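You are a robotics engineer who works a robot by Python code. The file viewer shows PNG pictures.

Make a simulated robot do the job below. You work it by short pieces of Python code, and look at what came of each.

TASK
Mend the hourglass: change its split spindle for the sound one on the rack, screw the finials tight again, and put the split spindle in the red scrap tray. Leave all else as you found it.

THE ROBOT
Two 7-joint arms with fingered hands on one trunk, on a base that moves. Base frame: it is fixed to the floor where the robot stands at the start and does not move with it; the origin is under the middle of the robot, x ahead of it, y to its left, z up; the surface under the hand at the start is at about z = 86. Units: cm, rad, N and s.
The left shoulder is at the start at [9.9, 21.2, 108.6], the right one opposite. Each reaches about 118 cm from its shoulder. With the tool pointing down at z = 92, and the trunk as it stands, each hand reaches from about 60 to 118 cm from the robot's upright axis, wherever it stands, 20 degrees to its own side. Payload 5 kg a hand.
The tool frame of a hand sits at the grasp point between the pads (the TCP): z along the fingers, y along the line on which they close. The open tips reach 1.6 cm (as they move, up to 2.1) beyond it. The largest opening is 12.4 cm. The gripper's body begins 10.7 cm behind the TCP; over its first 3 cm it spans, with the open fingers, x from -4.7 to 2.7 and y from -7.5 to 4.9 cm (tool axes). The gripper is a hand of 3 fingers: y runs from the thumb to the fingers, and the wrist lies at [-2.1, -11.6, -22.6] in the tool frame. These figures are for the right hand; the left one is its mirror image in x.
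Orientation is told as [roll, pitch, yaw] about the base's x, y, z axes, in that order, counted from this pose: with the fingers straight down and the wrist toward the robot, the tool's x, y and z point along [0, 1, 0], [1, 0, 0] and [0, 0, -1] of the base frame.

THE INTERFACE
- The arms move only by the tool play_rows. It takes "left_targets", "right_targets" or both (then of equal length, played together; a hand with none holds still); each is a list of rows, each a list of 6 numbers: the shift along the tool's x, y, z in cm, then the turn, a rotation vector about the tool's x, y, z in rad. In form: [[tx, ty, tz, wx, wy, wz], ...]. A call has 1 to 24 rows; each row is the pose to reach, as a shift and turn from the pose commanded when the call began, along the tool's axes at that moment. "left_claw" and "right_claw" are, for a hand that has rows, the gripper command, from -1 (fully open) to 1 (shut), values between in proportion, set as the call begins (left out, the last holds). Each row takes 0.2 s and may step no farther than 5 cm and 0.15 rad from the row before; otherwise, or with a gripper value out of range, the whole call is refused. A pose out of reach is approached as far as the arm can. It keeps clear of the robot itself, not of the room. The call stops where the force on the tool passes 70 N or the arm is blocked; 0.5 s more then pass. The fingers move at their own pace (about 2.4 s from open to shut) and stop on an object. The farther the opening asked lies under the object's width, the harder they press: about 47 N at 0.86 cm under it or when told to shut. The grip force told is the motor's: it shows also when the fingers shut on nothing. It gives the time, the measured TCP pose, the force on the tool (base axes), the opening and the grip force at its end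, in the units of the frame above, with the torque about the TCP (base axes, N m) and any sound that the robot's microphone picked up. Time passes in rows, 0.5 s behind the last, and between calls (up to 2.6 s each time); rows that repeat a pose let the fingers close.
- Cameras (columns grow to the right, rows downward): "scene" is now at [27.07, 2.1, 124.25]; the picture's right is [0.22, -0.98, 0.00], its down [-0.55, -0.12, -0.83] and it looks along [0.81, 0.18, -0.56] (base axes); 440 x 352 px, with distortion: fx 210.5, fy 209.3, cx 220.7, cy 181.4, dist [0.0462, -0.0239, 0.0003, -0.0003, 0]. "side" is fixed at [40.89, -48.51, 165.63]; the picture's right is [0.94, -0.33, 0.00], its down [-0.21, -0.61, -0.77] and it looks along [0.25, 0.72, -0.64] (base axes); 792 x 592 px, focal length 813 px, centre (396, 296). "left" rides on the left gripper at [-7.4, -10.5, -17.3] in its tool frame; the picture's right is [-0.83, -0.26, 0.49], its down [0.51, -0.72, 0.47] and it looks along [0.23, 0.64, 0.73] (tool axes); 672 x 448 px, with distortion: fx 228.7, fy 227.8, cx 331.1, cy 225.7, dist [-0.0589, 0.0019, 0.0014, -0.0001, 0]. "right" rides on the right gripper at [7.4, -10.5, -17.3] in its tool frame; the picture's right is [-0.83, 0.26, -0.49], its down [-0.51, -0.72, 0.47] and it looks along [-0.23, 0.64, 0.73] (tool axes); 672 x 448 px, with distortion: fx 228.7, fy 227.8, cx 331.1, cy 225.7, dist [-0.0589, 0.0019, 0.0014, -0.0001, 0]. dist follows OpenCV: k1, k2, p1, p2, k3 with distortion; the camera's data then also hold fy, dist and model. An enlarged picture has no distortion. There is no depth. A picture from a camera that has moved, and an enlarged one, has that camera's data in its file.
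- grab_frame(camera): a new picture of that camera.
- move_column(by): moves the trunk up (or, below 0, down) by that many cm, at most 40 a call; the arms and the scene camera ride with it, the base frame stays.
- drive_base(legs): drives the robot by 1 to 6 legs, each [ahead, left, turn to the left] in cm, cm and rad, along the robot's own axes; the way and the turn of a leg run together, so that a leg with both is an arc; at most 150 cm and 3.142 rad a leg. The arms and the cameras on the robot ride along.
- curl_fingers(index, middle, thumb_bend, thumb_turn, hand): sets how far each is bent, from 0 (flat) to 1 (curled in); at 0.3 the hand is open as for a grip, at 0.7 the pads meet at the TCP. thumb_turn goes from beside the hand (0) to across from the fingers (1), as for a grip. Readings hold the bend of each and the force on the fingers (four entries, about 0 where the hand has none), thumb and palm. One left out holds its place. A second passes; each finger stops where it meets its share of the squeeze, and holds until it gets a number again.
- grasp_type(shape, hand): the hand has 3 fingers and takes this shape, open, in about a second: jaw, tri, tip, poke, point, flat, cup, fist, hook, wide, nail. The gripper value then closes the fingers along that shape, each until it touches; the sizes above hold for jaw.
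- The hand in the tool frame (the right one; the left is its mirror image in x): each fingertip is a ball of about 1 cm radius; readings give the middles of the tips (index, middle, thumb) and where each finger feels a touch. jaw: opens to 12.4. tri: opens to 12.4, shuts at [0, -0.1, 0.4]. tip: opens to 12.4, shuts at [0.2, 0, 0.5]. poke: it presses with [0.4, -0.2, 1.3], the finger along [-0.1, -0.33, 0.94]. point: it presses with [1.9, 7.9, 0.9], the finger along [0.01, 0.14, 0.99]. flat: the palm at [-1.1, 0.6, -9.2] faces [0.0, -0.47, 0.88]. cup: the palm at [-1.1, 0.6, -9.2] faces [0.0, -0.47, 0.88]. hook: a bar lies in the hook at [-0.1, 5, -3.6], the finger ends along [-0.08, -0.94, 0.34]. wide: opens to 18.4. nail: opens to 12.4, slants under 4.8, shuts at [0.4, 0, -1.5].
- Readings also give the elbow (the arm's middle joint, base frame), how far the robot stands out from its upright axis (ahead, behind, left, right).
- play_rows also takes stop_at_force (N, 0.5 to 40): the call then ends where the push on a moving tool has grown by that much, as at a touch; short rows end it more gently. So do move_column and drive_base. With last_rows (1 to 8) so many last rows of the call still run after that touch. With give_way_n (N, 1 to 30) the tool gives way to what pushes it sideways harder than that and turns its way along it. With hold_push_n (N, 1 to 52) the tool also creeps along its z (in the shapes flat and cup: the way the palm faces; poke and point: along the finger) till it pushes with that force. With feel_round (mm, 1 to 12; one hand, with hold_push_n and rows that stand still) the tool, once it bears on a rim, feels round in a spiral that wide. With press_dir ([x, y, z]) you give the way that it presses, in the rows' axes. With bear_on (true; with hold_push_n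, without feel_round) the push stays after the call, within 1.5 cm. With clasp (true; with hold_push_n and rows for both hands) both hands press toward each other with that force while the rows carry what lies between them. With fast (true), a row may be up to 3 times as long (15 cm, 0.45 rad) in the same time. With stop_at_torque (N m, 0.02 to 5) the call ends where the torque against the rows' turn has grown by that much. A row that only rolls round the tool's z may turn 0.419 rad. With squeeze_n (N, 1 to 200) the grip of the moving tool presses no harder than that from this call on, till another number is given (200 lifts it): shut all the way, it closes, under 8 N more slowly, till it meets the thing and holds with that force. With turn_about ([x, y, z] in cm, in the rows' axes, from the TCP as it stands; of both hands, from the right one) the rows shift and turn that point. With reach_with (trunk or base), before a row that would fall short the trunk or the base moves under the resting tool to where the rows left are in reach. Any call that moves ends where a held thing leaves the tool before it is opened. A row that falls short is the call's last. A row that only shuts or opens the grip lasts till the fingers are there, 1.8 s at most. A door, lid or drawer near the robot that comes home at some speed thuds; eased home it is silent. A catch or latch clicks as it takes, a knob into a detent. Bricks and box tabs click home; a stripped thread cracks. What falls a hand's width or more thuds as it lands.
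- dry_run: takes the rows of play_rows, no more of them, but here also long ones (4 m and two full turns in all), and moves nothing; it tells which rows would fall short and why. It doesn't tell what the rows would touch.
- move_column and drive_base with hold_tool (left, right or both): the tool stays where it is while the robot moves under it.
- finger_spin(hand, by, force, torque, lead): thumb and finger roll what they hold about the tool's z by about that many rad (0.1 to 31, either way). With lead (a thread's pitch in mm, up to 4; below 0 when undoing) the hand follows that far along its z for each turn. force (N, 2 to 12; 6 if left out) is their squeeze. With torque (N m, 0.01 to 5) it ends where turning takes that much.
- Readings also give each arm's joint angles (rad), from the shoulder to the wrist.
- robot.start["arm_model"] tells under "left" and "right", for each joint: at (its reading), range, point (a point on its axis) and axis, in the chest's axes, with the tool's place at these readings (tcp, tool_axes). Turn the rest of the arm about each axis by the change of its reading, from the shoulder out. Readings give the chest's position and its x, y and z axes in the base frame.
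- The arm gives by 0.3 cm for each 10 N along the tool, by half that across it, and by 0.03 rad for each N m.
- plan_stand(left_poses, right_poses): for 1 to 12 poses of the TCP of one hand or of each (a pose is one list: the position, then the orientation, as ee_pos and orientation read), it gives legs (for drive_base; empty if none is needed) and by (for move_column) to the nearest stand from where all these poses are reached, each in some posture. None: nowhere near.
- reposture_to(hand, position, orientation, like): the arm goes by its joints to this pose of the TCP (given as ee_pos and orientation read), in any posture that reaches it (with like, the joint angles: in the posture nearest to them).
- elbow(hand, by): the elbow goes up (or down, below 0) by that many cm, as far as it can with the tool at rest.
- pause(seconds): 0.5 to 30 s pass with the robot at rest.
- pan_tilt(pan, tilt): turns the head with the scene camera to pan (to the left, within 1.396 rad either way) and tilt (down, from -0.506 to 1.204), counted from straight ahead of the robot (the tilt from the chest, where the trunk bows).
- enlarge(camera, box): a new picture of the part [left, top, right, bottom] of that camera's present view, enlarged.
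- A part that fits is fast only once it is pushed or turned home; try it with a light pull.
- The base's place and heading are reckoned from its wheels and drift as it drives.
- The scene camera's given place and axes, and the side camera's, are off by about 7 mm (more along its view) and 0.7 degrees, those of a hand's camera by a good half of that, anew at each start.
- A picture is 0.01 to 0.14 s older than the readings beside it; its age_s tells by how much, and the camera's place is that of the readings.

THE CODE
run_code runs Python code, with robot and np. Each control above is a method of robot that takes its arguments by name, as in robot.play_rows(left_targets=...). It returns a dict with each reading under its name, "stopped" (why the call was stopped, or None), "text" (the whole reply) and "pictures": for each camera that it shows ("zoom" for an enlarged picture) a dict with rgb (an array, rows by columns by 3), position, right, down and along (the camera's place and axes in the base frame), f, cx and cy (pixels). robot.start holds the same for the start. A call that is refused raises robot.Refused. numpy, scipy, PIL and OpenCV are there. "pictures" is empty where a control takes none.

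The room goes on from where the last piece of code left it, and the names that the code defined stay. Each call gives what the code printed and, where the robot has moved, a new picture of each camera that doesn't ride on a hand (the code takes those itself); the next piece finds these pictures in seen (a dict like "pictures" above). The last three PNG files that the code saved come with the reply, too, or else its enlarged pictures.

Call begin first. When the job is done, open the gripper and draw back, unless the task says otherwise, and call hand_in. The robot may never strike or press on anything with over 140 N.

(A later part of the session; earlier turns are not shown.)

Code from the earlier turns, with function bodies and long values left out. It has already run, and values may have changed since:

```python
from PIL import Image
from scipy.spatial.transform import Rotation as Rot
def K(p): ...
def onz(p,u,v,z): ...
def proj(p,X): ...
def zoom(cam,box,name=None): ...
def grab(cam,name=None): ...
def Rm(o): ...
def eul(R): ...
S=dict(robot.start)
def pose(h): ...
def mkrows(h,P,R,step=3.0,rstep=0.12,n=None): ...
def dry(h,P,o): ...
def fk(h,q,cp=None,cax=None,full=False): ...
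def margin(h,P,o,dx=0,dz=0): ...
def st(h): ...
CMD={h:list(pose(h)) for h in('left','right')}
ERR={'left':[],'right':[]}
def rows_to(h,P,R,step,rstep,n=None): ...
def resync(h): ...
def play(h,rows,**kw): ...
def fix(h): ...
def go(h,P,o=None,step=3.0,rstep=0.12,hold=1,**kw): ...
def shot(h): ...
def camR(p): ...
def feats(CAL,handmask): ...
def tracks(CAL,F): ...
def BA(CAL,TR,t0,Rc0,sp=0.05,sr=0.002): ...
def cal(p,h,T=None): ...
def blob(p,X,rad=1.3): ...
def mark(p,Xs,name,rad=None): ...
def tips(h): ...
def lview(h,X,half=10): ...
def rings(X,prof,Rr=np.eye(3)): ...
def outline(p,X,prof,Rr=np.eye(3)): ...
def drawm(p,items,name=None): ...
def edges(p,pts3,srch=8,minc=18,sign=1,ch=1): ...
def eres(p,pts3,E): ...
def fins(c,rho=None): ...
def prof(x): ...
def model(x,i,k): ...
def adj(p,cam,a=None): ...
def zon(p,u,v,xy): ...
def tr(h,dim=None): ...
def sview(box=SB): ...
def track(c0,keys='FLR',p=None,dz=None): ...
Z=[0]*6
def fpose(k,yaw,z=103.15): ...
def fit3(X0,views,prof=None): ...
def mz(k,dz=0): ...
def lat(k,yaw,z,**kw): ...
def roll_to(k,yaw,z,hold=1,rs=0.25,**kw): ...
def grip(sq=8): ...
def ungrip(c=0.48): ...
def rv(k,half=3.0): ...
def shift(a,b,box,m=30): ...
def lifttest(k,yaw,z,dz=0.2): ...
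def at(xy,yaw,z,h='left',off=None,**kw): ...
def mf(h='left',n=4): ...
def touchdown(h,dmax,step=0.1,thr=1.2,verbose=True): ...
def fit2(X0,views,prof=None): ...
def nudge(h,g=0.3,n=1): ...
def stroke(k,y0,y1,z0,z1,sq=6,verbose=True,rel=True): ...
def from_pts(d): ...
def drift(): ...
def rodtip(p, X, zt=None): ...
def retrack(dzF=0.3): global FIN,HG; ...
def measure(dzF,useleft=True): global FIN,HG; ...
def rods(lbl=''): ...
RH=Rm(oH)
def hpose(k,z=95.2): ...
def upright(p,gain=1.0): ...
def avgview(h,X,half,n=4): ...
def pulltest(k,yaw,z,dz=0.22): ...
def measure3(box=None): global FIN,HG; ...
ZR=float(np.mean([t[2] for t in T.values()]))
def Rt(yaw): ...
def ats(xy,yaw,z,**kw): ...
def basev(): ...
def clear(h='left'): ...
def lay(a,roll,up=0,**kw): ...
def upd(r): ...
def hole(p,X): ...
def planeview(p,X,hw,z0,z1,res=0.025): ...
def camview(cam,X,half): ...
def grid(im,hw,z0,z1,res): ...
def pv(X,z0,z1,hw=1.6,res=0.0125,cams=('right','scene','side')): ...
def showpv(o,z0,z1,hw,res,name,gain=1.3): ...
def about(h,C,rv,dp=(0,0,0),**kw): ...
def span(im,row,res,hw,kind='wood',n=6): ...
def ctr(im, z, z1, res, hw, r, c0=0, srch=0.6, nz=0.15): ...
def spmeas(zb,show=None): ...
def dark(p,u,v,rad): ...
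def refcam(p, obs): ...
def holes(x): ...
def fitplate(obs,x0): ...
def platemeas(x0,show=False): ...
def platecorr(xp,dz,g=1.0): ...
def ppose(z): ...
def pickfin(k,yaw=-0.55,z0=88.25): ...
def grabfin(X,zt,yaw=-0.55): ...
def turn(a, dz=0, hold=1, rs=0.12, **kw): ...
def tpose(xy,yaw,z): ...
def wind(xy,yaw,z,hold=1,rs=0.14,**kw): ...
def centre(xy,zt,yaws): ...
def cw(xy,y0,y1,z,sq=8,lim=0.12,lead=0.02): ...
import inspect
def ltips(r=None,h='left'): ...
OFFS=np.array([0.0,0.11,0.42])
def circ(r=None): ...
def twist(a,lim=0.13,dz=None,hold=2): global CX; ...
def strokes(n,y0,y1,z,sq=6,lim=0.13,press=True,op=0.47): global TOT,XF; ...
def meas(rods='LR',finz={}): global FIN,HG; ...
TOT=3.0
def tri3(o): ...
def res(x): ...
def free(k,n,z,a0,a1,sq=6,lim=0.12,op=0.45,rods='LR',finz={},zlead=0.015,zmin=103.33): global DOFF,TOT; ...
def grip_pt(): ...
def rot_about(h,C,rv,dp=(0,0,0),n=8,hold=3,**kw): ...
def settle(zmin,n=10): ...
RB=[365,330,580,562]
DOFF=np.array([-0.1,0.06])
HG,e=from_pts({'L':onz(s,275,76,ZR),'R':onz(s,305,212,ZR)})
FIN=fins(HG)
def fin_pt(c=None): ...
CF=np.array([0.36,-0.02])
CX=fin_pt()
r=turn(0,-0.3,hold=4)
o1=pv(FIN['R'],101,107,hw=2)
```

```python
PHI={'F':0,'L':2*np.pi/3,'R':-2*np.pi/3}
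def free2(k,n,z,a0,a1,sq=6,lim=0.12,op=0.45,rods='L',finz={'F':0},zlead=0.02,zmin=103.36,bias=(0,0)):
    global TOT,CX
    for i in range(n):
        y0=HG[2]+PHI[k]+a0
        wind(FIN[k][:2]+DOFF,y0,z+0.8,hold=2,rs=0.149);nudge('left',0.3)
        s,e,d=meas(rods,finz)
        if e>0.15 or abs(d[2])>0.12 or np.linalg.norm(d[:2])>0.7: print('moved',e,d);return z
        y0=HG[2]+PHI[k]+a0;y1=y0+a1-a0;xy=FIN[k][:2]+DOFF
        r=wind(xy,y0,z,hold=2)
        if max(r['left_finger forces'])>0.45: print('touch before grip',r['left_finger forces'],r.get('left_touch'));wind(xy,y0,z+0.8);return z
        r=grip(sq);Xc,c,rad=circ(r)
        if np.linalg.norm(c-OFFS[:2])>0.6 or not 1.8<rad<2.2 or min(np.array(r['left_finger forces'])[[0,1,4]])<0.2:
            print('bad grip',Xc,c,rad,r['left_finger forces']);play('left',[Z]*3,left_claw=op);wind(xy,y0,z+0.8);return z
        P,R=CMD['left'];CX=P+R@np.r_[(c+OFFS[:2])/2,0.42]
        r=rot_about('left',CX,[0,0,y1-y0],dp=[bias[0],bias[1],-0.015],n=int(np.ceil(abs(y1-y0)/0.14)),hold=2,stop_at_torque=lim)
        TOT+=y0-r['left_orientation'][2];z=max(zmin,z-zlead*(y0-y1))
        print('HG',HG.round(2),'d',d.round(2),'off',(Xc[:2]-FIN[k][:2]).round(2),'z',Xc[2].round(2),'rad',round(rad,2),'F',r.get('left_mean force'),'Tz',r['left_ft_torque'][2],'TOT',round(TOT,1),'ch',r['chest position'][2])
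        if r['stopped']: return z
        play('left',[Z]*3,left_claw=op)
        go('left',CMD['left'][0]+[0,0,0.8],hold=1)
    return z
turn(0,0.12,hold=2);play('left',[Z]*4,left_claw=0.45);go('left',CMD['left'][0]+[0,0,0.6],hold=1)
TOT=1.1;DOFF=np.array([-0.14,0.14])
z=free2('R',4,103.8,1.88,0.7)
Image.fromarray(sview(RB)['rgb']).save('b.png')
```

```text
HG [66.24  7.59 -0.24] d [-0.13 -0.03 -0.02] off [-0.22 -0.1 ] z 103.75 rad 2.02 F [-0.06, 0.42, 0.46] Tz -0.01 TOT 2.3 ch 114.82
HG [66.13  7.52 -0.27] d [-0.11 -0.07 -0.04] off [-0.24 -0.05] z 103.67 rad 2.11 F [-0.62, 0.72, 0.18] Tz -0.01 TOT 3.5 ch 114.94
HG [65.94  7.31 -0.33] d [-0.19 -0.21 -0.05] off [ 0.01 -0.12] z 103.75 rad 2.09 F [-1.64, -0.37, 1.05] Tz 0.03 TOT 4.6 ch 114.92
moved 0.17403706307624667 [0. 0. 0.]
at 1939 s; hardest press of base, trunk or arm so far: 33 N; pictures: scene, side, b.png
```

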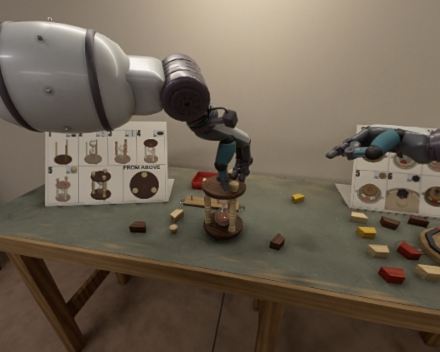

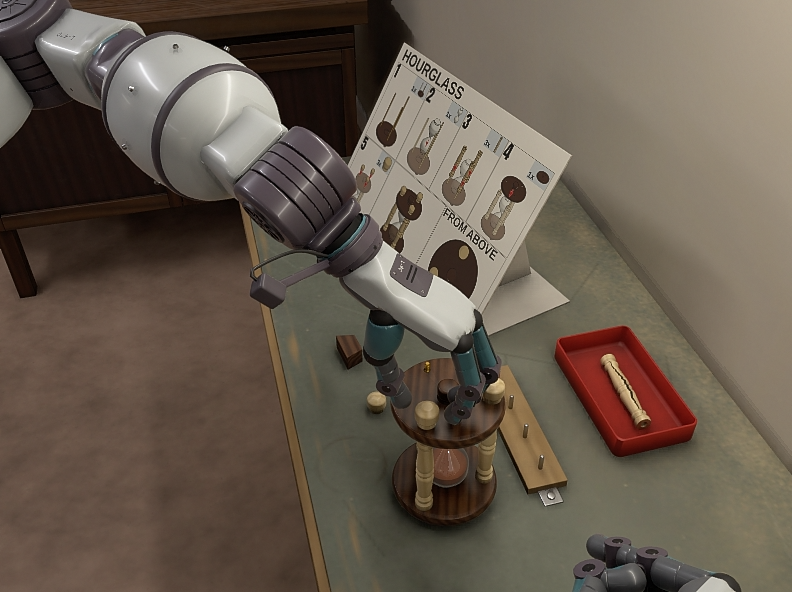

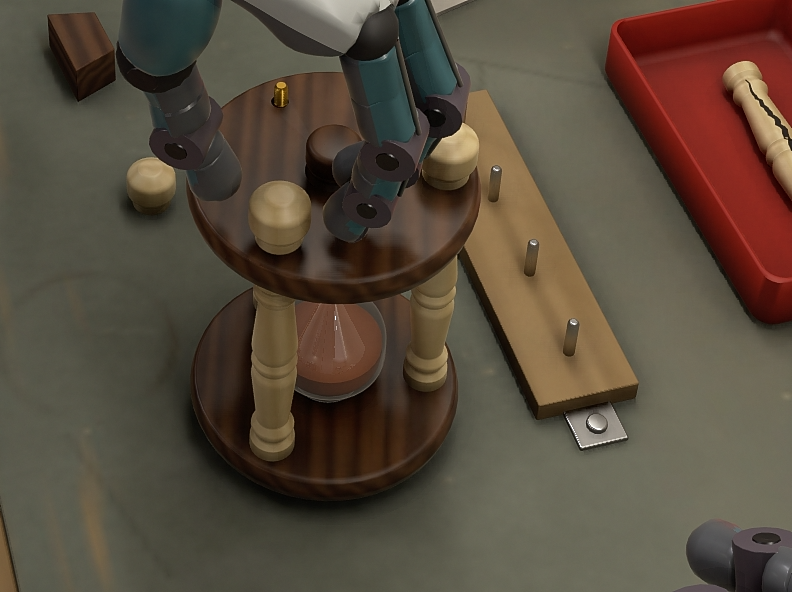

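```python
s=sview(RB)
HG,e=from_pts({'L':onz(s,281,86,ZR),'R':onz(s,280,200,104.4)}); FIN=fins(HG); print(HG,e)
def meas(rods='LR',finz={}):
    global HG,FIN
    s=sview(RB);c=HG.copy();old=HG.copy()
    for it in range(2):
        d={k:rodtip(s,fins(c)[k]) for k in rods}
        if len(d)==1 and it==0:
            k=rods;c=c+np.r_[d[k][:2]-fins(c)[k][:2],0]
        elif len(d)>1: c,e=from_pts(d)
        for k,dz in finz.items(): d[k]=fit2(fins(c)[k]+[0,0,dz],[s])
        c,e=from_pts(d)
    if np.abs(e).max()<0.15: HG=c;FIN=fins(HG)
    return s,np.abs(e).max(),HG-old
s,e,d=meas('L',{'R':0.45});print(HG,e,fit2(FIN['F'],[s]),FIN['F'])
src=inspect.getsource(free2).replace("/0.14)),hold=2","/RS)),hold=2").replace("s,e,d=meas(rods,finz)","s,e,d=meas(rods,dict(finz,**{k:max(0,0.55-0.0205*TOT)}))")
exec(src);RS=0.065;DOFF=np.array([-0.15,-0.03])
z=free2('R',4,103.73,1.88,0.7,finz={})
Image.fromarray(sview(RB)['rgb']).save('b.png')
```

```text
[65.55   6.566 -0.37 ] [-0.067 -0.172  0.067  0.172]
[65.599  6.693 -0.369] 0.07415921824156513 [ 69.682   4.789 103.932] [ 69.915   5.021 103.932]
HG [65.6   6.68 -0.37] d [-0.   -0.02  0.  ] off [-0.15  0.04] z 103.67 rad 2.07 F [-0.57, -0.56, 0.63] Tz 0.01 TOT 5.8 ch 114.77
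HG [65.44  6.48 -0.37] d [-0.15 -0.2   0.  ] off [-0.05 -0.01] z 103.63 rad 2.06 F [-1.08, -1.06, 1.13] Tz 0.05 TOT 7.0 ch 114.52
moved 0.06035970216349895 [-0.549 -0.593 -0.002]
at 1964 s; hardest press of base, trunk or arm so far: 33 N; pictures: scene, side, b.png
```

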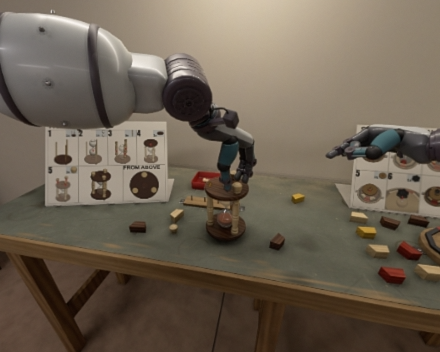

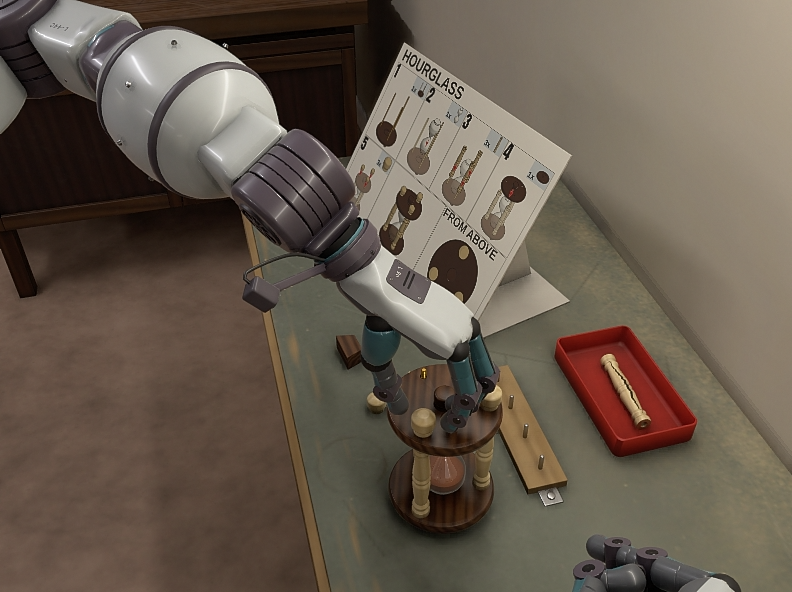

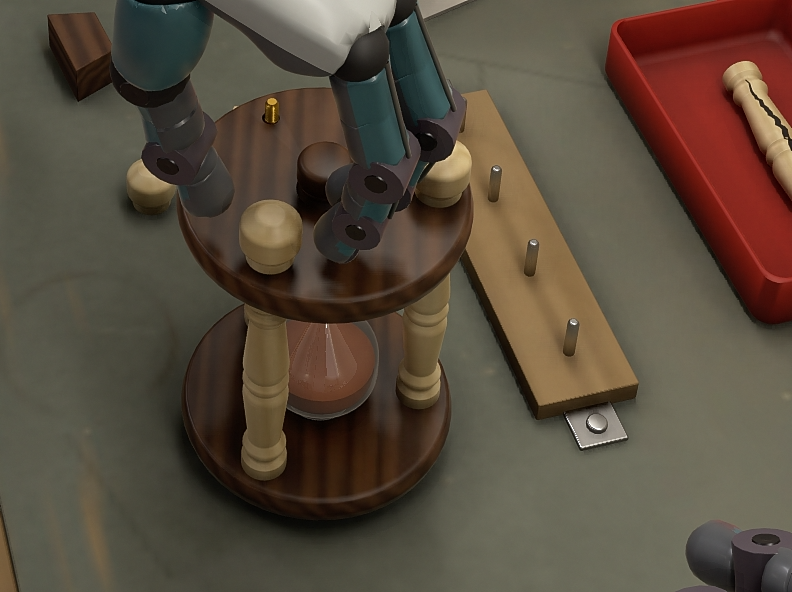

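```python
def free2(k,n,z,a0,a1,sq=6,lim=0.12,op=0.45,rods='L',finz={},zlead=0.02,zmin=103.4,dn=0.16,selffit=True):
    global TOT,CX
    for i in range(n):
        y0=HG[2]+PHI[k]+a0
        wind(FIN[k][:2]+DOFF,y0,z+0.8,hold=2,rs=0.149);nudge('left',0.3)
        s,e,d=meas(rods,dict(finz,**({k:max(0,0.55-0.0205*TOT)} if selffit else {})))
        if e>0.15 or abs(d[2])>0.12 or np.linalg.norm(d[:2])>0.9: print('moved',e,d);return z
        y0=HG[2]+PHI[k]+a0;y1=y0+a1-a0;xy=FIN[k][:2]+DOFF
        r=wind(xy,y0,z,hold=2)
        if max(r['left_finger forces'])>0.45: print('touch before grip',r['left_finger forces'],r.get('left_touch'));wind(xy,y0,z+0.8);return z
        r=grip(sq);Xc,c,rad=circ(r)
        if np.linalg.norm(c-OFFS[:2])>0.6 or not 1.8<rad<2.2 or min(np.array(r['left_finger forces'])[[0,1,4]])<0.2:
            print('bad grip',Xc,c,rad,r['left_finger forces']);play('left',[Z]*3,left_claw=op);wind(xy,y0,z+0.8);return z
        P,R=CMD['left'];CX=P+R@np.r_[(c+OFFS[:2])/2,0.42];m=int(np.ceil(abs(y1-y0)/RS));rows=[]
        for j in range(0,m+1):
            Q=Rot.from_rotvec([0,0,(y1-y0)*j/m]).as_matrix();Pn=CX+Q@(P-CX)-[0,0,dn+0.03*j/m]
            rows.append(np.r_[R.T@(Pn-P),Rot.from_matrix(R.T@Q@R).as_rotvec()])
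        r=play('left',rows+[rows[-1]]*2,stop_at_torque=lim)
        TOT+=y0-r['left_orientation'][2];z=max(zmin,z-zlead*(y0-y1))
        print('HG',HG.round(2),'d',d.round(2),'off',(Xc[:2]-FIN[k][:2]).round(2),'z',Xc[2].round(2),circ(r)[0][2].round(2),'rad',round(rad,2),'F',r.get('left_mean force'),'Tz',r['left_ft_torque'][2],'TOT',round(TOT,1),'ch',r['chest position'][2])
        if r['stopped']: return z
        play('left',[Z]*3,left_claw=op)
        go('left',CMD['left'][0]+[0,0,0.9],hold=1)
    return z
RS=0.1
z=free2('R',4,103.68,1.88,0.7)
Image.fromarray(sview(RB)['rgb']).save('b.png')
```

```text
HG [64.9   5.88 -0.37] d [ 0.01 -0.    0.  ] off [-0.12  0.18] z 103.64 103.26 rad 2.07 F [-1.22, -0.41, 0.58] Tz 0.01 TOT 8.2 ch 114.57
HG [64.62  5.71 -0.38] d [-0.28 -0.17 -0.02] off [-0.21  0.22] z 103.54 103.41 rad 2.14 F [-0.73, 0.31, 2.27] Tz 0.01 TOT 9.4 ch 115.11
HG [64.57  5.68 -0.39] d [-0.05 -0.03 -0.01] off [-0.21  0.15] z 103.54 103.42 rad 1.99 F [-1.06, 0.0, 2.25] Tz 0.02 TOT 10.5 ch 114.99
HG [64.5   5.58 -0.38] d [-0.07 -0.11  0.01] off [-0.12 -0.01] z 103.53 103.44 rad 2.1 F [-1.32, -1.29, 2.74] Tz 0.03 TOT 11.7 ch 114.88
at 2005 s; hardest press of base, trunk or arm so far: 33 N; pictures: scene, side, b.png
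```

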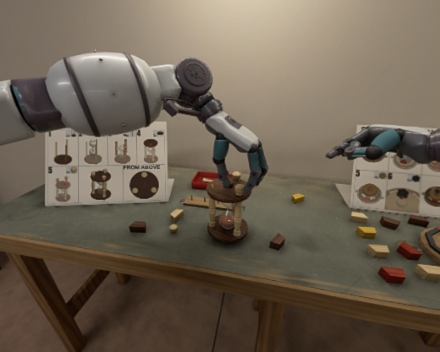

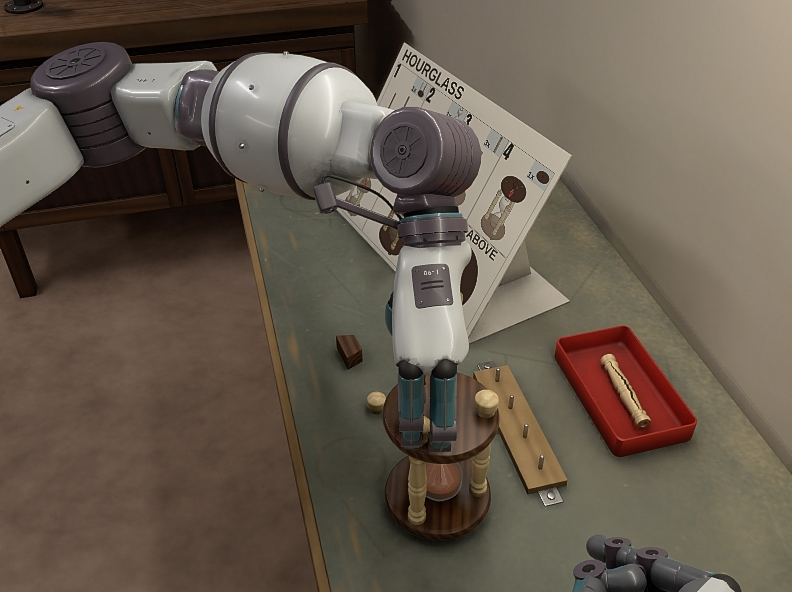

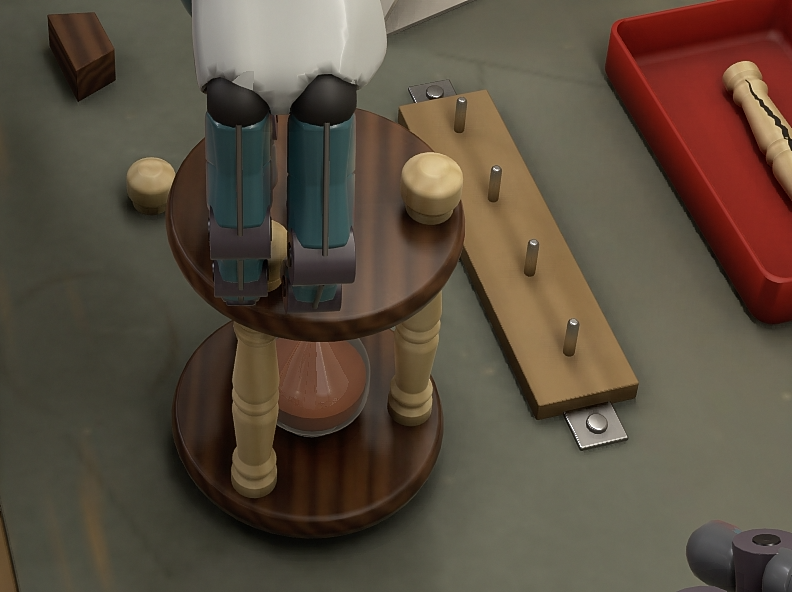

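```python
BIAS=np.array([-0.12,-0.06,0])
import linecache
def redefine(f,pairs):
    src=inspect.getsource(f)
    for a,b in pairs:
        assert a in src,a;src=src.replace(a,b)
    fn='<redef%d>'%np.random.randint(1e9);linecache.cache[fn]=(len(src),None,src.splitlines(True),fn);exec(compile(src,fn,'exec'),globals())
redefine(free2,[("-[0,0,dn+0.03*j/m]","-[0,0,dn+0.03*j/m]+BIAS*j/m")])
DOFF=np.array([-0.17,0.08])
z=free2('R',6,103.6,1.88,0.7,zmin=103.45)
print(z);Image.fromarray(sview(RB)['rgb']).save('b.png')
```

```text
HG [64.19  5.2  -0.37] d [-0.31 -0.38  0.01] off [-0.22  0.03] z 103.37 103.35 rad 2.04 F [-1.94, -1.31, 2.63] Tz 0.03 TOT 12.9 ch 115.25
HG [63.78  4.44 -0.44] d [-0.41 -0.76 -0.07] off [-0.12  0.05] z 103.48 103.23 rad 2.04 F [-0.38, 0.94, 1.0] Tz 0.01 TOT 14.1 ch 115.06
moved 0.02560316631808157 [ 0.118 -0.659 -0.127]
103.55279999999999
at 2029 s; hardest press of base, trunk or arm so far: 33 N; pictures: scene, side, b.png
```

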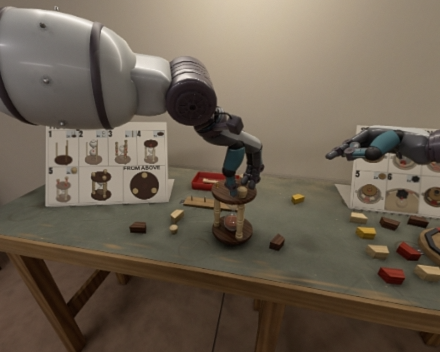

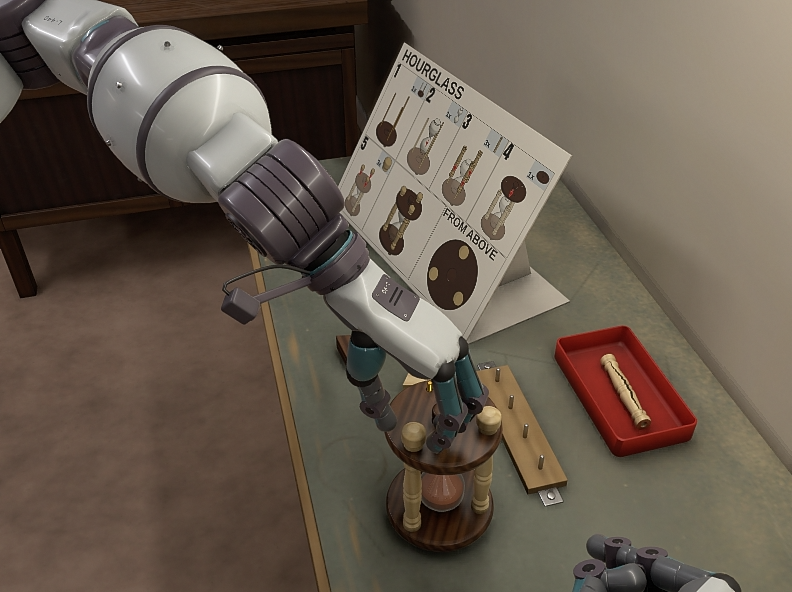

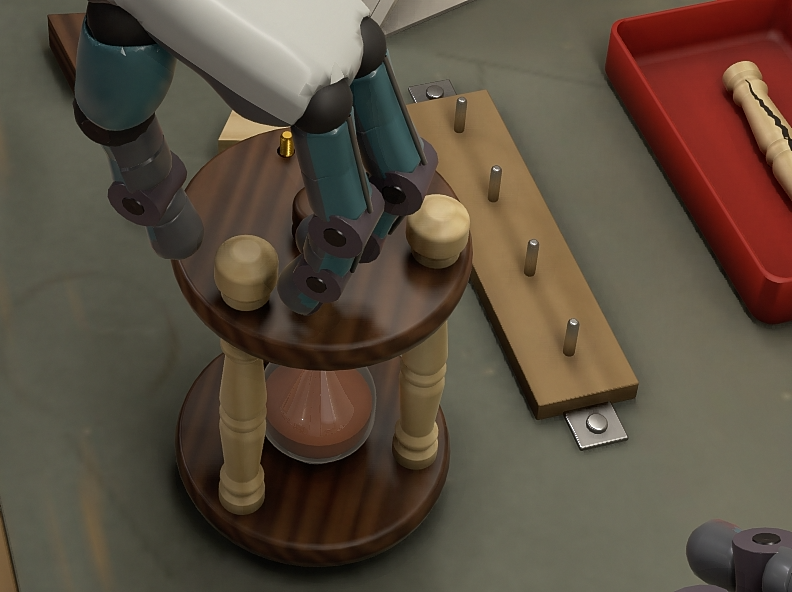

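```python
go('left',CMD['left'][0]+[0,0,4],step=1.0,hold=1)
s,e,d=meas('L',{'R':0.26,'F':0});print(HG,FIN,e)
upd(robot.grasp_type(shape='tip',hand='right'));play('right',[Z]*5,right_claw=0.42)
Ph=hpose('F');print(Ph,RH[:,2])
r=go('right',Ph-RH[:,2]*14+[0,0,4],RH,hold=2);print(r['right_elbow']);nudge('right',0.4)
r=go('right',Ph-RH[:,2]*5,RH,step=1.5,hold=2);print(r['right_elbow']);nudge('right',0.4)
c=lview('right',np.r_[FIN['F'][:2],95.2],6);mark;b=zoom('scene',[200,160,320,260]);s=sview([365,380,580,592])
```

```text
[63.889  3.794 -0.565] {'F': array([ 67.799,   1.316, 103.932]), 'L': array([ 64.081,   8.419, 103.932]), 'R': array([ 59.789,   1.648, 103.932])} 0.03198509623328505
[68.062  1.013 95.144] [-0.238  0.934 -0.267]
[26.54, -56.98, 101.96]
[27.81, -54.27, 98.81]
at 2038 s; hardest press of base, trunk or arm so far: 33 N; pictures: scene, side, 2228_zoom.png, 2229_zoom.png, 2230_zoom.png
```

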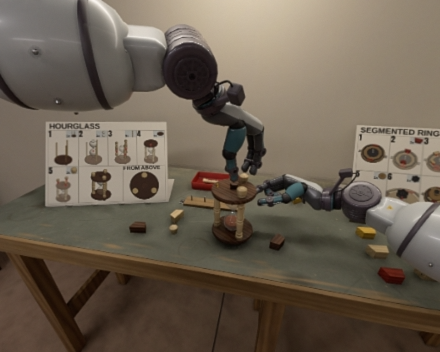

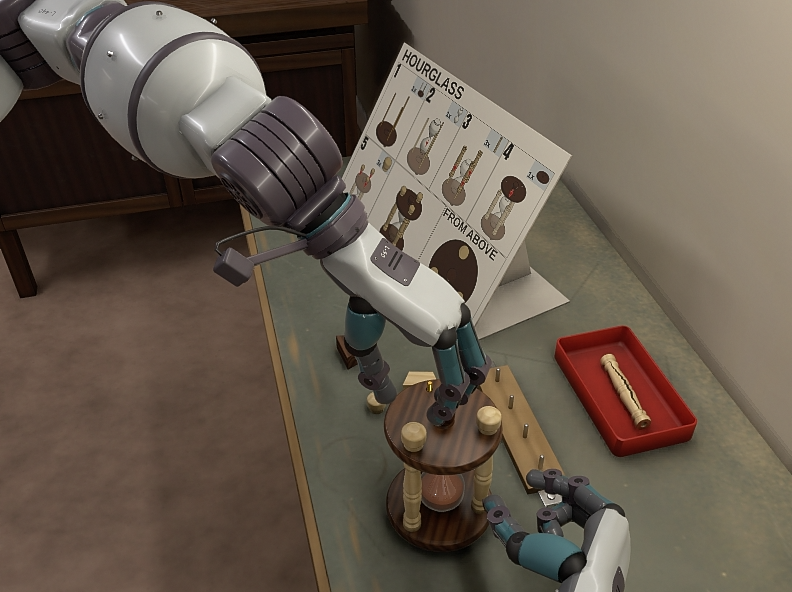

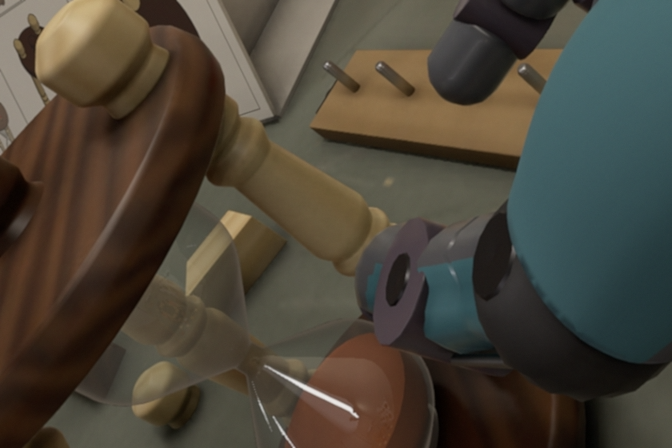

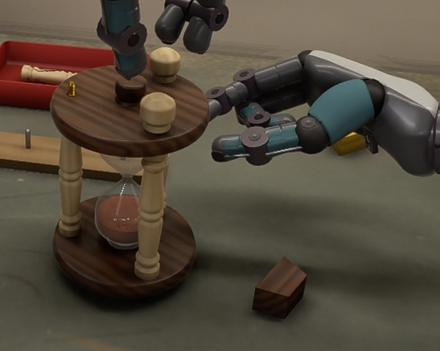

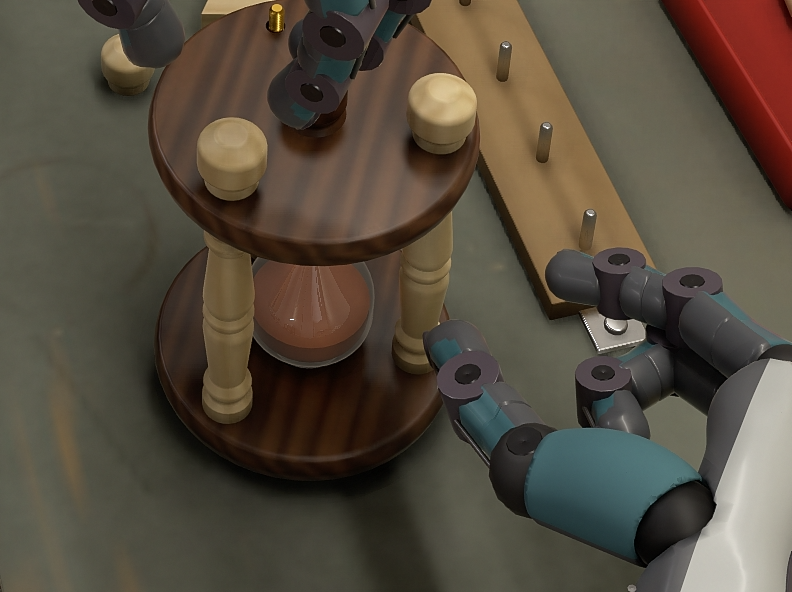

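```python
r=go('right',Ph-RH[:,2]*2,RH,step=0.6,hold=2);nudge('right',0.3);print(r['right_finger forces'])
r=go('right',Ph,RH,step=0.3,hold=3);print(r['right_finger forces'],ERR['right'][-1][:3],r['right_elbow'])
r=play('right',[Z]*5,right_claw=1.0,squeeze_n=5);print(r.get('right_touch'),r['right_fingertips'],r.get('right_mean force'))
c=lview('right',np.r_[FIN['F'][:2],95.2],6);s=sview([365,380,580,592])
```

```text
[0.0, 0.0, 0.1, 0.0, 0.1, 0.0]
[0.0, 0.1, 0.0, 0.0, 0.0, 0.0] [ 0.028  0.127 -0.004] [29.39, -53.16, 99.05]
[[0.29, 0.54, 0.53], None, [0.0, -1.25, 0.44]] [[0.27, 1.37, 0.51], [-1.26, -0.46, -6.59], [0.05, -2.32, 0.39]] [0.03, -0.09, 0.08]
at 2044 s; hardest press of base, trunk or arm so far: 33 N; pictures: scene, side, 2236_zoom.png, 2237_zoom.png
```

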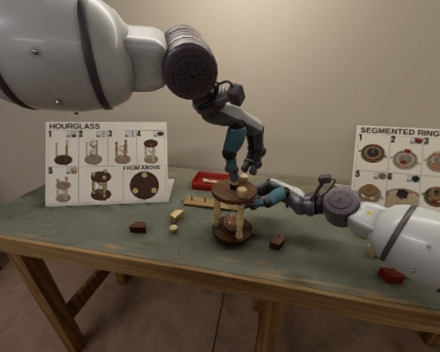

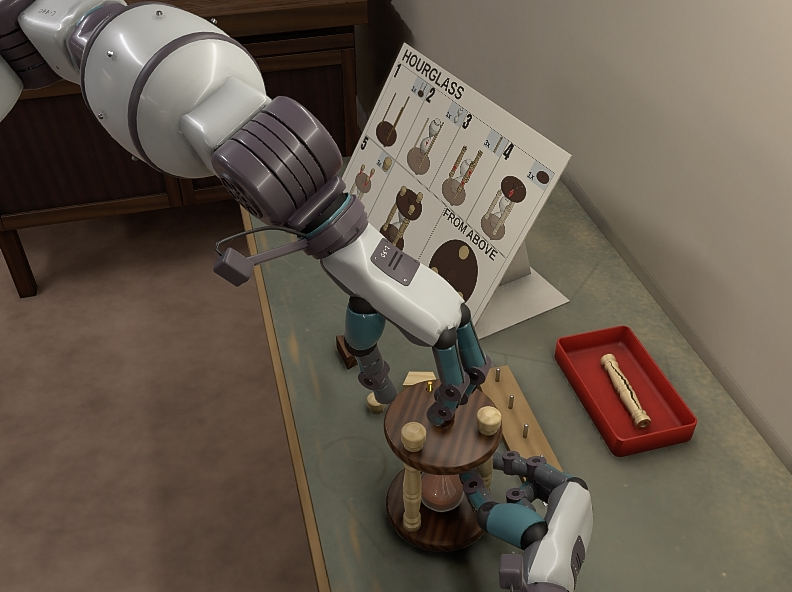

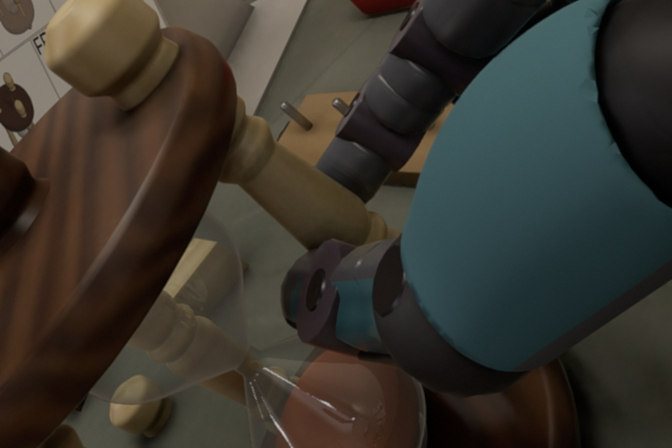

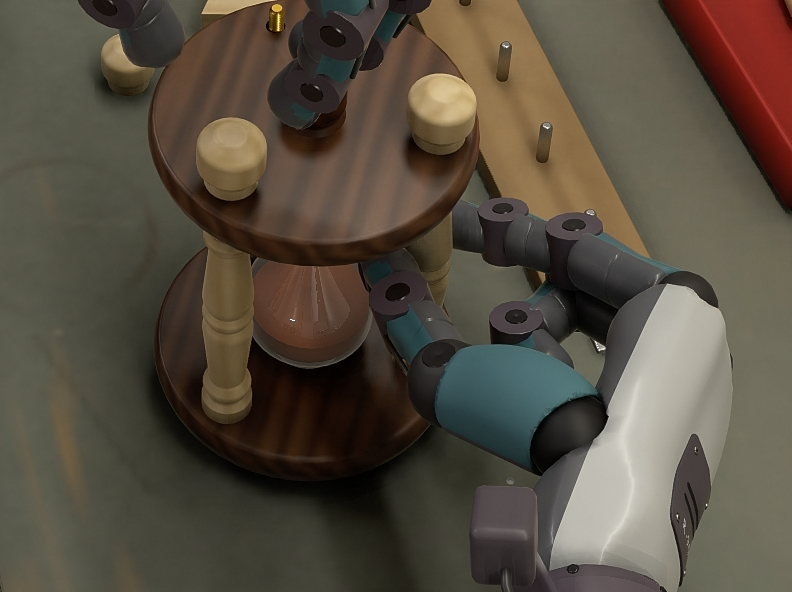

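```python
r=play('right',[Z]*3,right_claw=1.0,squeeze_n=13);print(r.get('right_touch'),r['right_fingertips'],r.get('right_mean force'))
RB=[365,360,590,585]
redefine(free2,[("'ch',r['chest position'][2])","'ch',r['chest position'][2],'RF',r.get('right_mean force'),'Rt',[t[2] for t in (r.get('right_touch') or []) if t],r['right_finger forces'][0])"),
 ("        if r['stopped']: return z\n","        if r['stopped']: return z\n        if HOLD and r['right_finger forces'][0]<3: print('hold lost');return z\n")])
HOLD=True;BIAS=np.array([-0.06,-0.03,0])
ats(FIN['R'],-0.78,106,hold=2);nudge('left',0.3)
z=free2('R',4,103.55,1.88,0.7,zmin=103.42,dn=0.08)
print(z);Image.fromarray(sview(RB)['rgb']).save('b.png')
```

```text
[[0.31, 0.5, 0.51], None, [-0.1, -1.35, 0.36]] [[0.26, 1.26, 0.63], [-1.33, -0.24, -7.1], [-0.05, -1.99, 0.4]] [-0.27, -0.15, 0.07]
moved 0.4320888667802354 [0. 0. 0.]
103.55
at 2047 s; hardest press of base, trunk or arm so far: 33 N; pictures: scene, side, b.png
```

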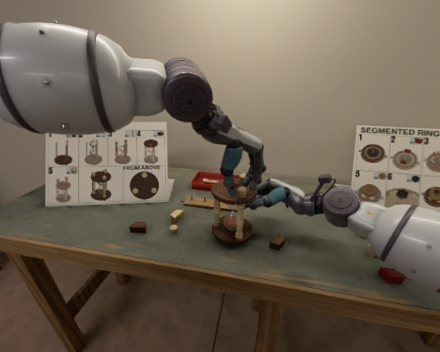

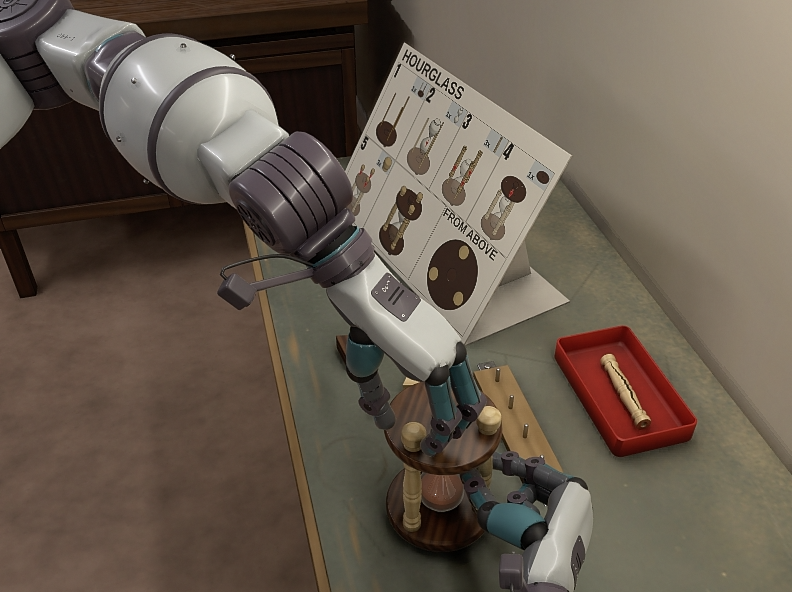

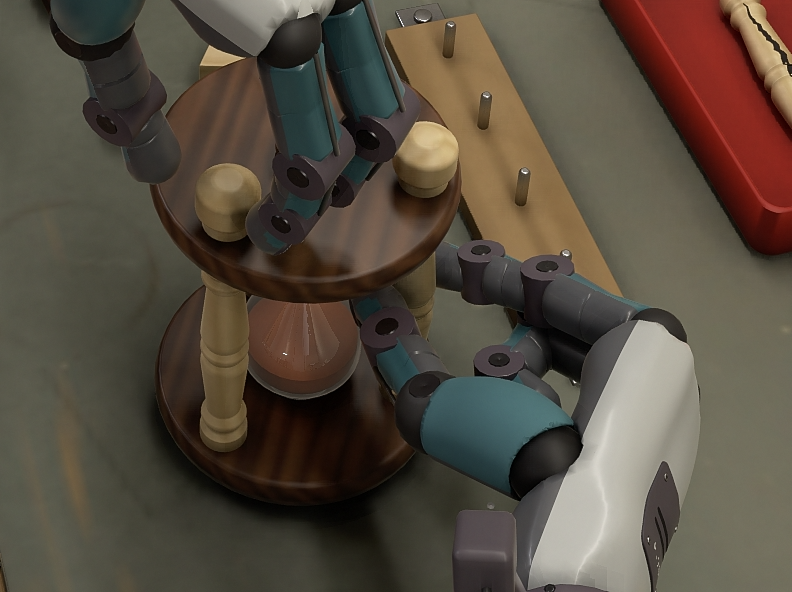

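```python
z=free2('R',4,103.55,1.88,0.7,zmin=103.42,dn=0.08,rods='',finz={'F':0})
print(z);Image.fromarray(sview(RB)['rgb']).save('b.png')
```

```text
HG [63.85  3.79 -0.56] d [-0.04 -0.    0.01] off [-0.11  0.26] z 103.48 103.42 rad 2.05 F [0.84, 0.58, 1.33] Tz -0.03 TOT 15.3 ch 115.21 RF [-0.84, -0.06, -0.17] Rt [0.47, 0.32] 12.2
HG [63.86  3.81 -0.55] d [0.01 0.02 0.01] off [-0.11  0.17] z 103.43 103.39 rad 2.09 F [1.04, 1.05, 1.68] Tz 0.05 TOT 16.4 ch 115.06 RF [-0.85, -0.54, 0.13] Rt [0.53, 0.37] 11.9
HG [63.96  3.69 -0.54] d [ 0.1  -0.12  0.  ] off [-0.22  0.07] z 103.49 103.26 rad 2.06 F [0.97, -0.35, 0.65] Tz 0.04 TOT 17.6 ch 115.23 RF [-0.52, -1.02, 0.9] Rt [0.48, 0.4] 12.1
HG [63.84  3.64 -0.51] d [-0.12 -0.06  0.03] off [-0.13  0.17] z 103.42 103.42 rad 2.08 F [1.31, 0.73, 2.14] Tz 0.02 TOT 18.8 ch 114.98 RF [-1.31, -0.08, 0.6] Rt [0.46, 0.39] 11.9
103.45559999999999
at 2090 s; hardest press of base, trunk or arm so far: 33 N; pictures: scene, side, b.png
```

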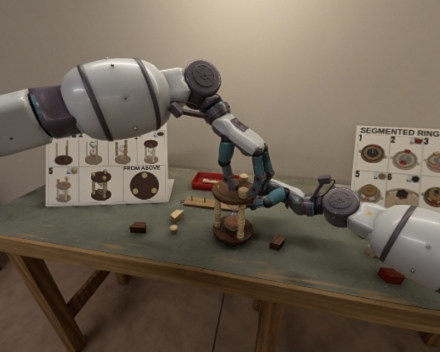

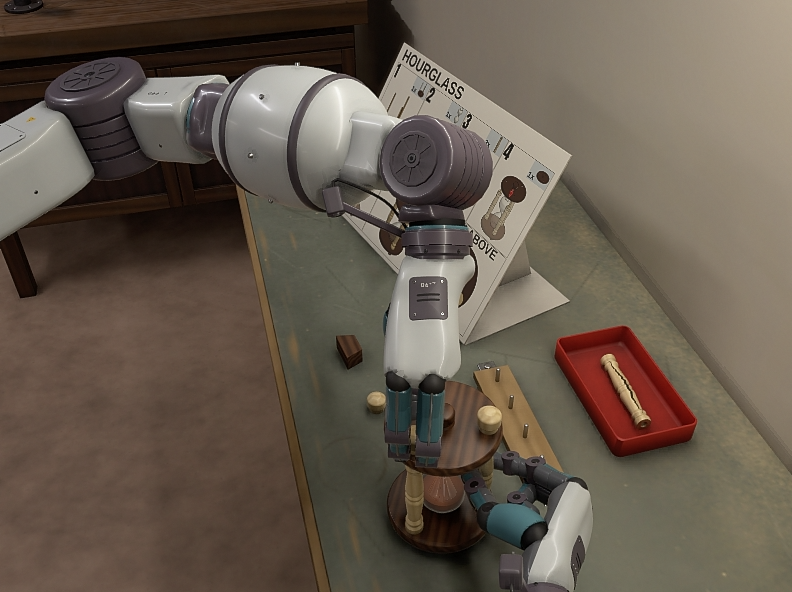

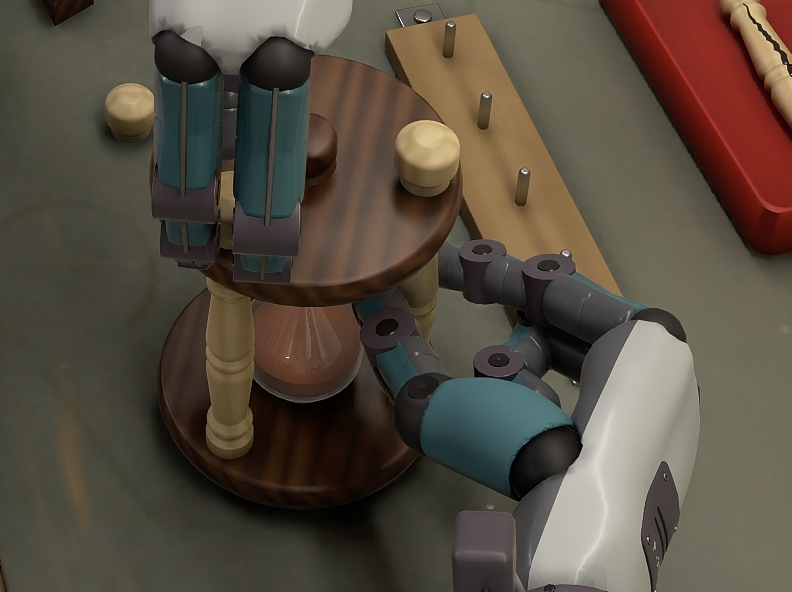

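```python
BIAS=np.array([0.0,0.02,0]);DOFF=np.array([-0.14,0.17])
z=free2('R',9,103.45,1.88,0.7,zmin=103.38,dn=0.03,sq=7,lim=0.11,rods='',finz={'F':0})
print(z);o1=pv(FIN['R'],100.5,105.5,hw=2); showpv(o1,100.5,105.5,2,0.0125,'a.png');Image.fromarray(sview(RB)['rgb']).save('b.png')
```

```text
HG [63.83  3.62 -0.51] d [-0.01 -0.01 -0.  ] off [-0.09  0.06] z 103.33 103.26 rad 2.07 F [0.58, 0.29, 0.77] Tz 0.02 TOT 20.0 ch 115.05 RF [-0.31, 0.12, -0.93] Rt [0.5, 0.39] 12.3
HG [63.76  3.7  -0.52] d [-0.08  0.08 -0.01] off [-0.05  0.16] z 103.26 103.46 rad 2.08 F [0.18, 0.79, 0.75] Tz 0.03 TOT 21.2 ch 115.49 RF [-1.22, -0.37, -1.34] Rt [0.49, 0.44] 11.6
HG [63.8   3.66 -0.53] d [ 0.04 -0.04 -0.01] off [-0.16  0.16] z 103.15 103.14 rad 2.12 F [0.24, 0.39, 0.03] Tz 0.05 TOT 22.3 ch 115.88 RF [-0.62, -0.13, -1.31] Rt [0.45, 0.42] 12.4
HG [63.87  3.68 -0.53] d [0.07 0.02 0.  ] off [-0.12  0.21] z 103.47 103.32 rad 2.05 F [0.69, 0.98, 1.11] Tz 0.02 TOT 23.5 ch 115.97 RF [-0.34, -0.54, -1.51] Rt [0.45, 0.37] 12.3
HG [63.87  3.71 -0.54] d [ 0.    0.03 -0.01] off [-0.16  0.01] z 103.39 103.33 rad 2.02 F [0.85, 0.32, 0.33] Tz 0.0 TOT 24.7 ch 116.13 RF [-0.83, -0.35, -0.88] Rt [0.57, 0.39] 11.9
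HG [63.89  3.66 -0.54] d [ 0.02 -0.05  0.  ] off [-0.1   0.14] z 103.36 103.22 rad 2.07 F [0.52, 0.05, 0.81] Tz 0.01 TOT 25.9 ch 115.5 RF [-0.96, -0.31, -0.29] Rt [0.46, 0.4] 11.7
HG [63.9   3.63 -0.53] d [ 0.01 -0.03  0.  ] off [-0.19  0.26] z 103.39 103.33 rad 2.05 F [0.0, -0.31, 1.38] Tz 0.03 TOT 27.1 ch 115.74 RF [0.32, -0.43, -1.26] Rt [0.47, 0.4] 12.4
HG [63.9   3.71 -0.54] d [-0.    0.07 -0.01] off [-0.24  0.31] z 103.32 103.11 rad 2.06 F [-0.56, 0.61, 2.41] Tz 0.05 TOT 28.2 ch 115.77 RF [1.41, -0.98, -1.31] Rt [0.48, 0.44] 12.6
HG [63.93  3.77 -0.56] d [ 0.03  0.06 -0.02] off [-0.19  0.17] z 103.34 103.2 rad 2.04 F [0.72, -0.44, 0.47] Tz 0.05 TOT 29.4 ch 115.93 RF [-0.51, -0.69, -0.02] Rt [0.44, 0.34] 12.3
103.38
at 2191 s; hardest press of base, trunk or arm so far: 33 N; pictures: scene, side, a.png, b.png
```

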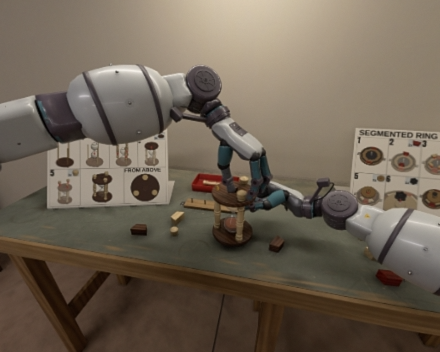

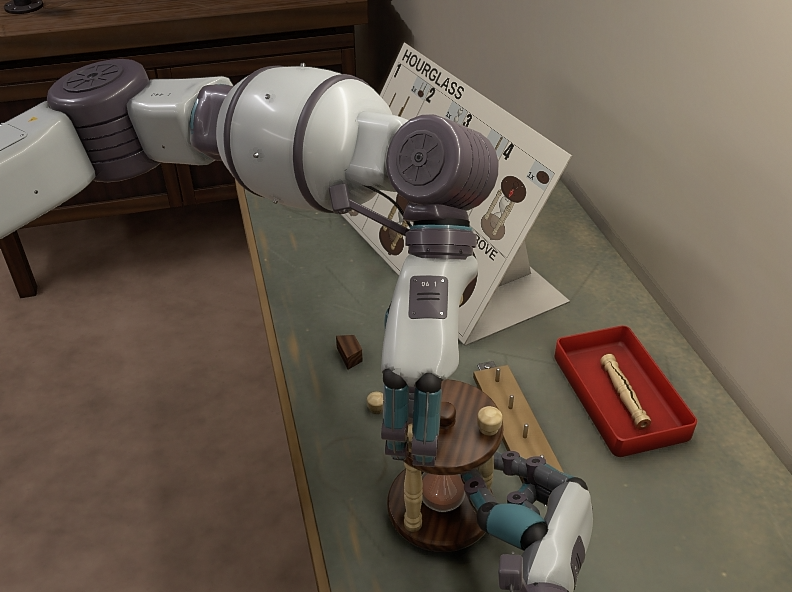

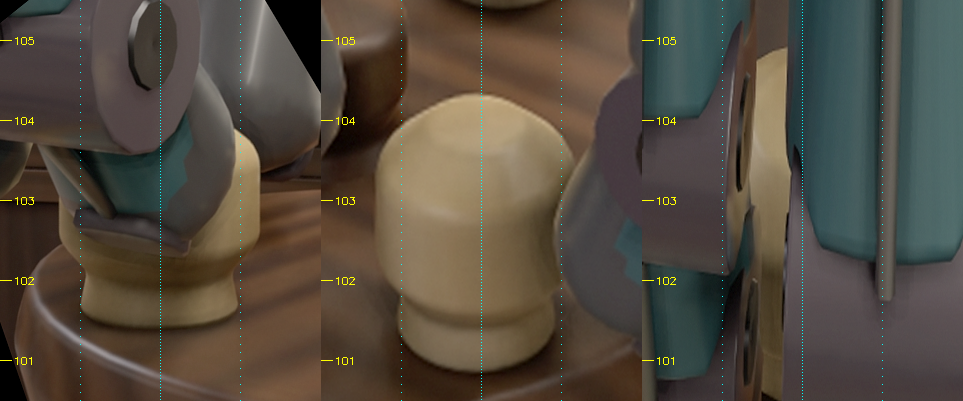

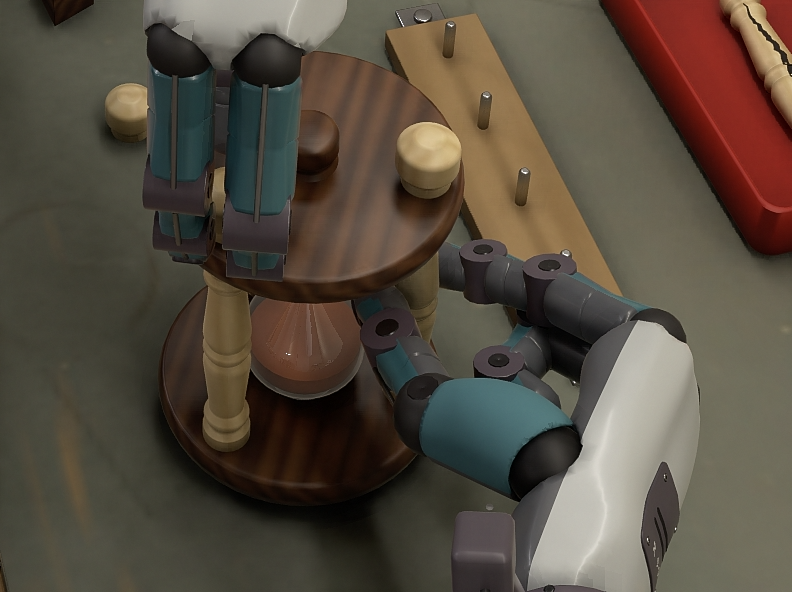

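```python
z=free2('R',3,103.36,1.88,0.7,zmin=103.36,dn=0.03,sq=11,lim=0.10,rods='',finz={'F':0})
def tq(n=6):
    T=[];F=[]
    for i in range(n):
        r=play('left',[Z]);T.append(r['left_ft_torque']);F.append(r['left_wrist_force'])
    return np.mean(T,0).round(3),np.mean(F,0).round(2)
print(tq(),S['left_orientation'],S['left_finger forces'],circ(),S['right_wrist_force'])
Image.fromarray(sview(RB)['rgb']).save('b.png')
```

```text
STOPPED stopped in row 9 (left hand): the torque grew by the amount asked; the commanded pose is now the measured one
HG [64.    3.7  -0.56] d [ 0.08 -0.07  0.01] off [-0.09  0.08] z 103.24 103.37 rad 2.04 F None Tz 0.13 TOT 30.1 ch 115.97 RF None Rt [0.46, 0.33] 12.4
(array([-0.022,  0.028,  0.133]), array([-1.47,  1.27,  0.32])) [0.001, -0.048, -1.49] [4.2, 9.7, 0.0, 0.0, 12.1, 0.0] (array([ 59.878,   1.866, 103.307]), array([0.223, 0.05 ]), np.float64(1.9917059161569106)) [0.8, -0.5, -0.4]
at 2202 s; hardest press of base, trunk or arm so far: 33 N; pictures: scene, side, b.png
```

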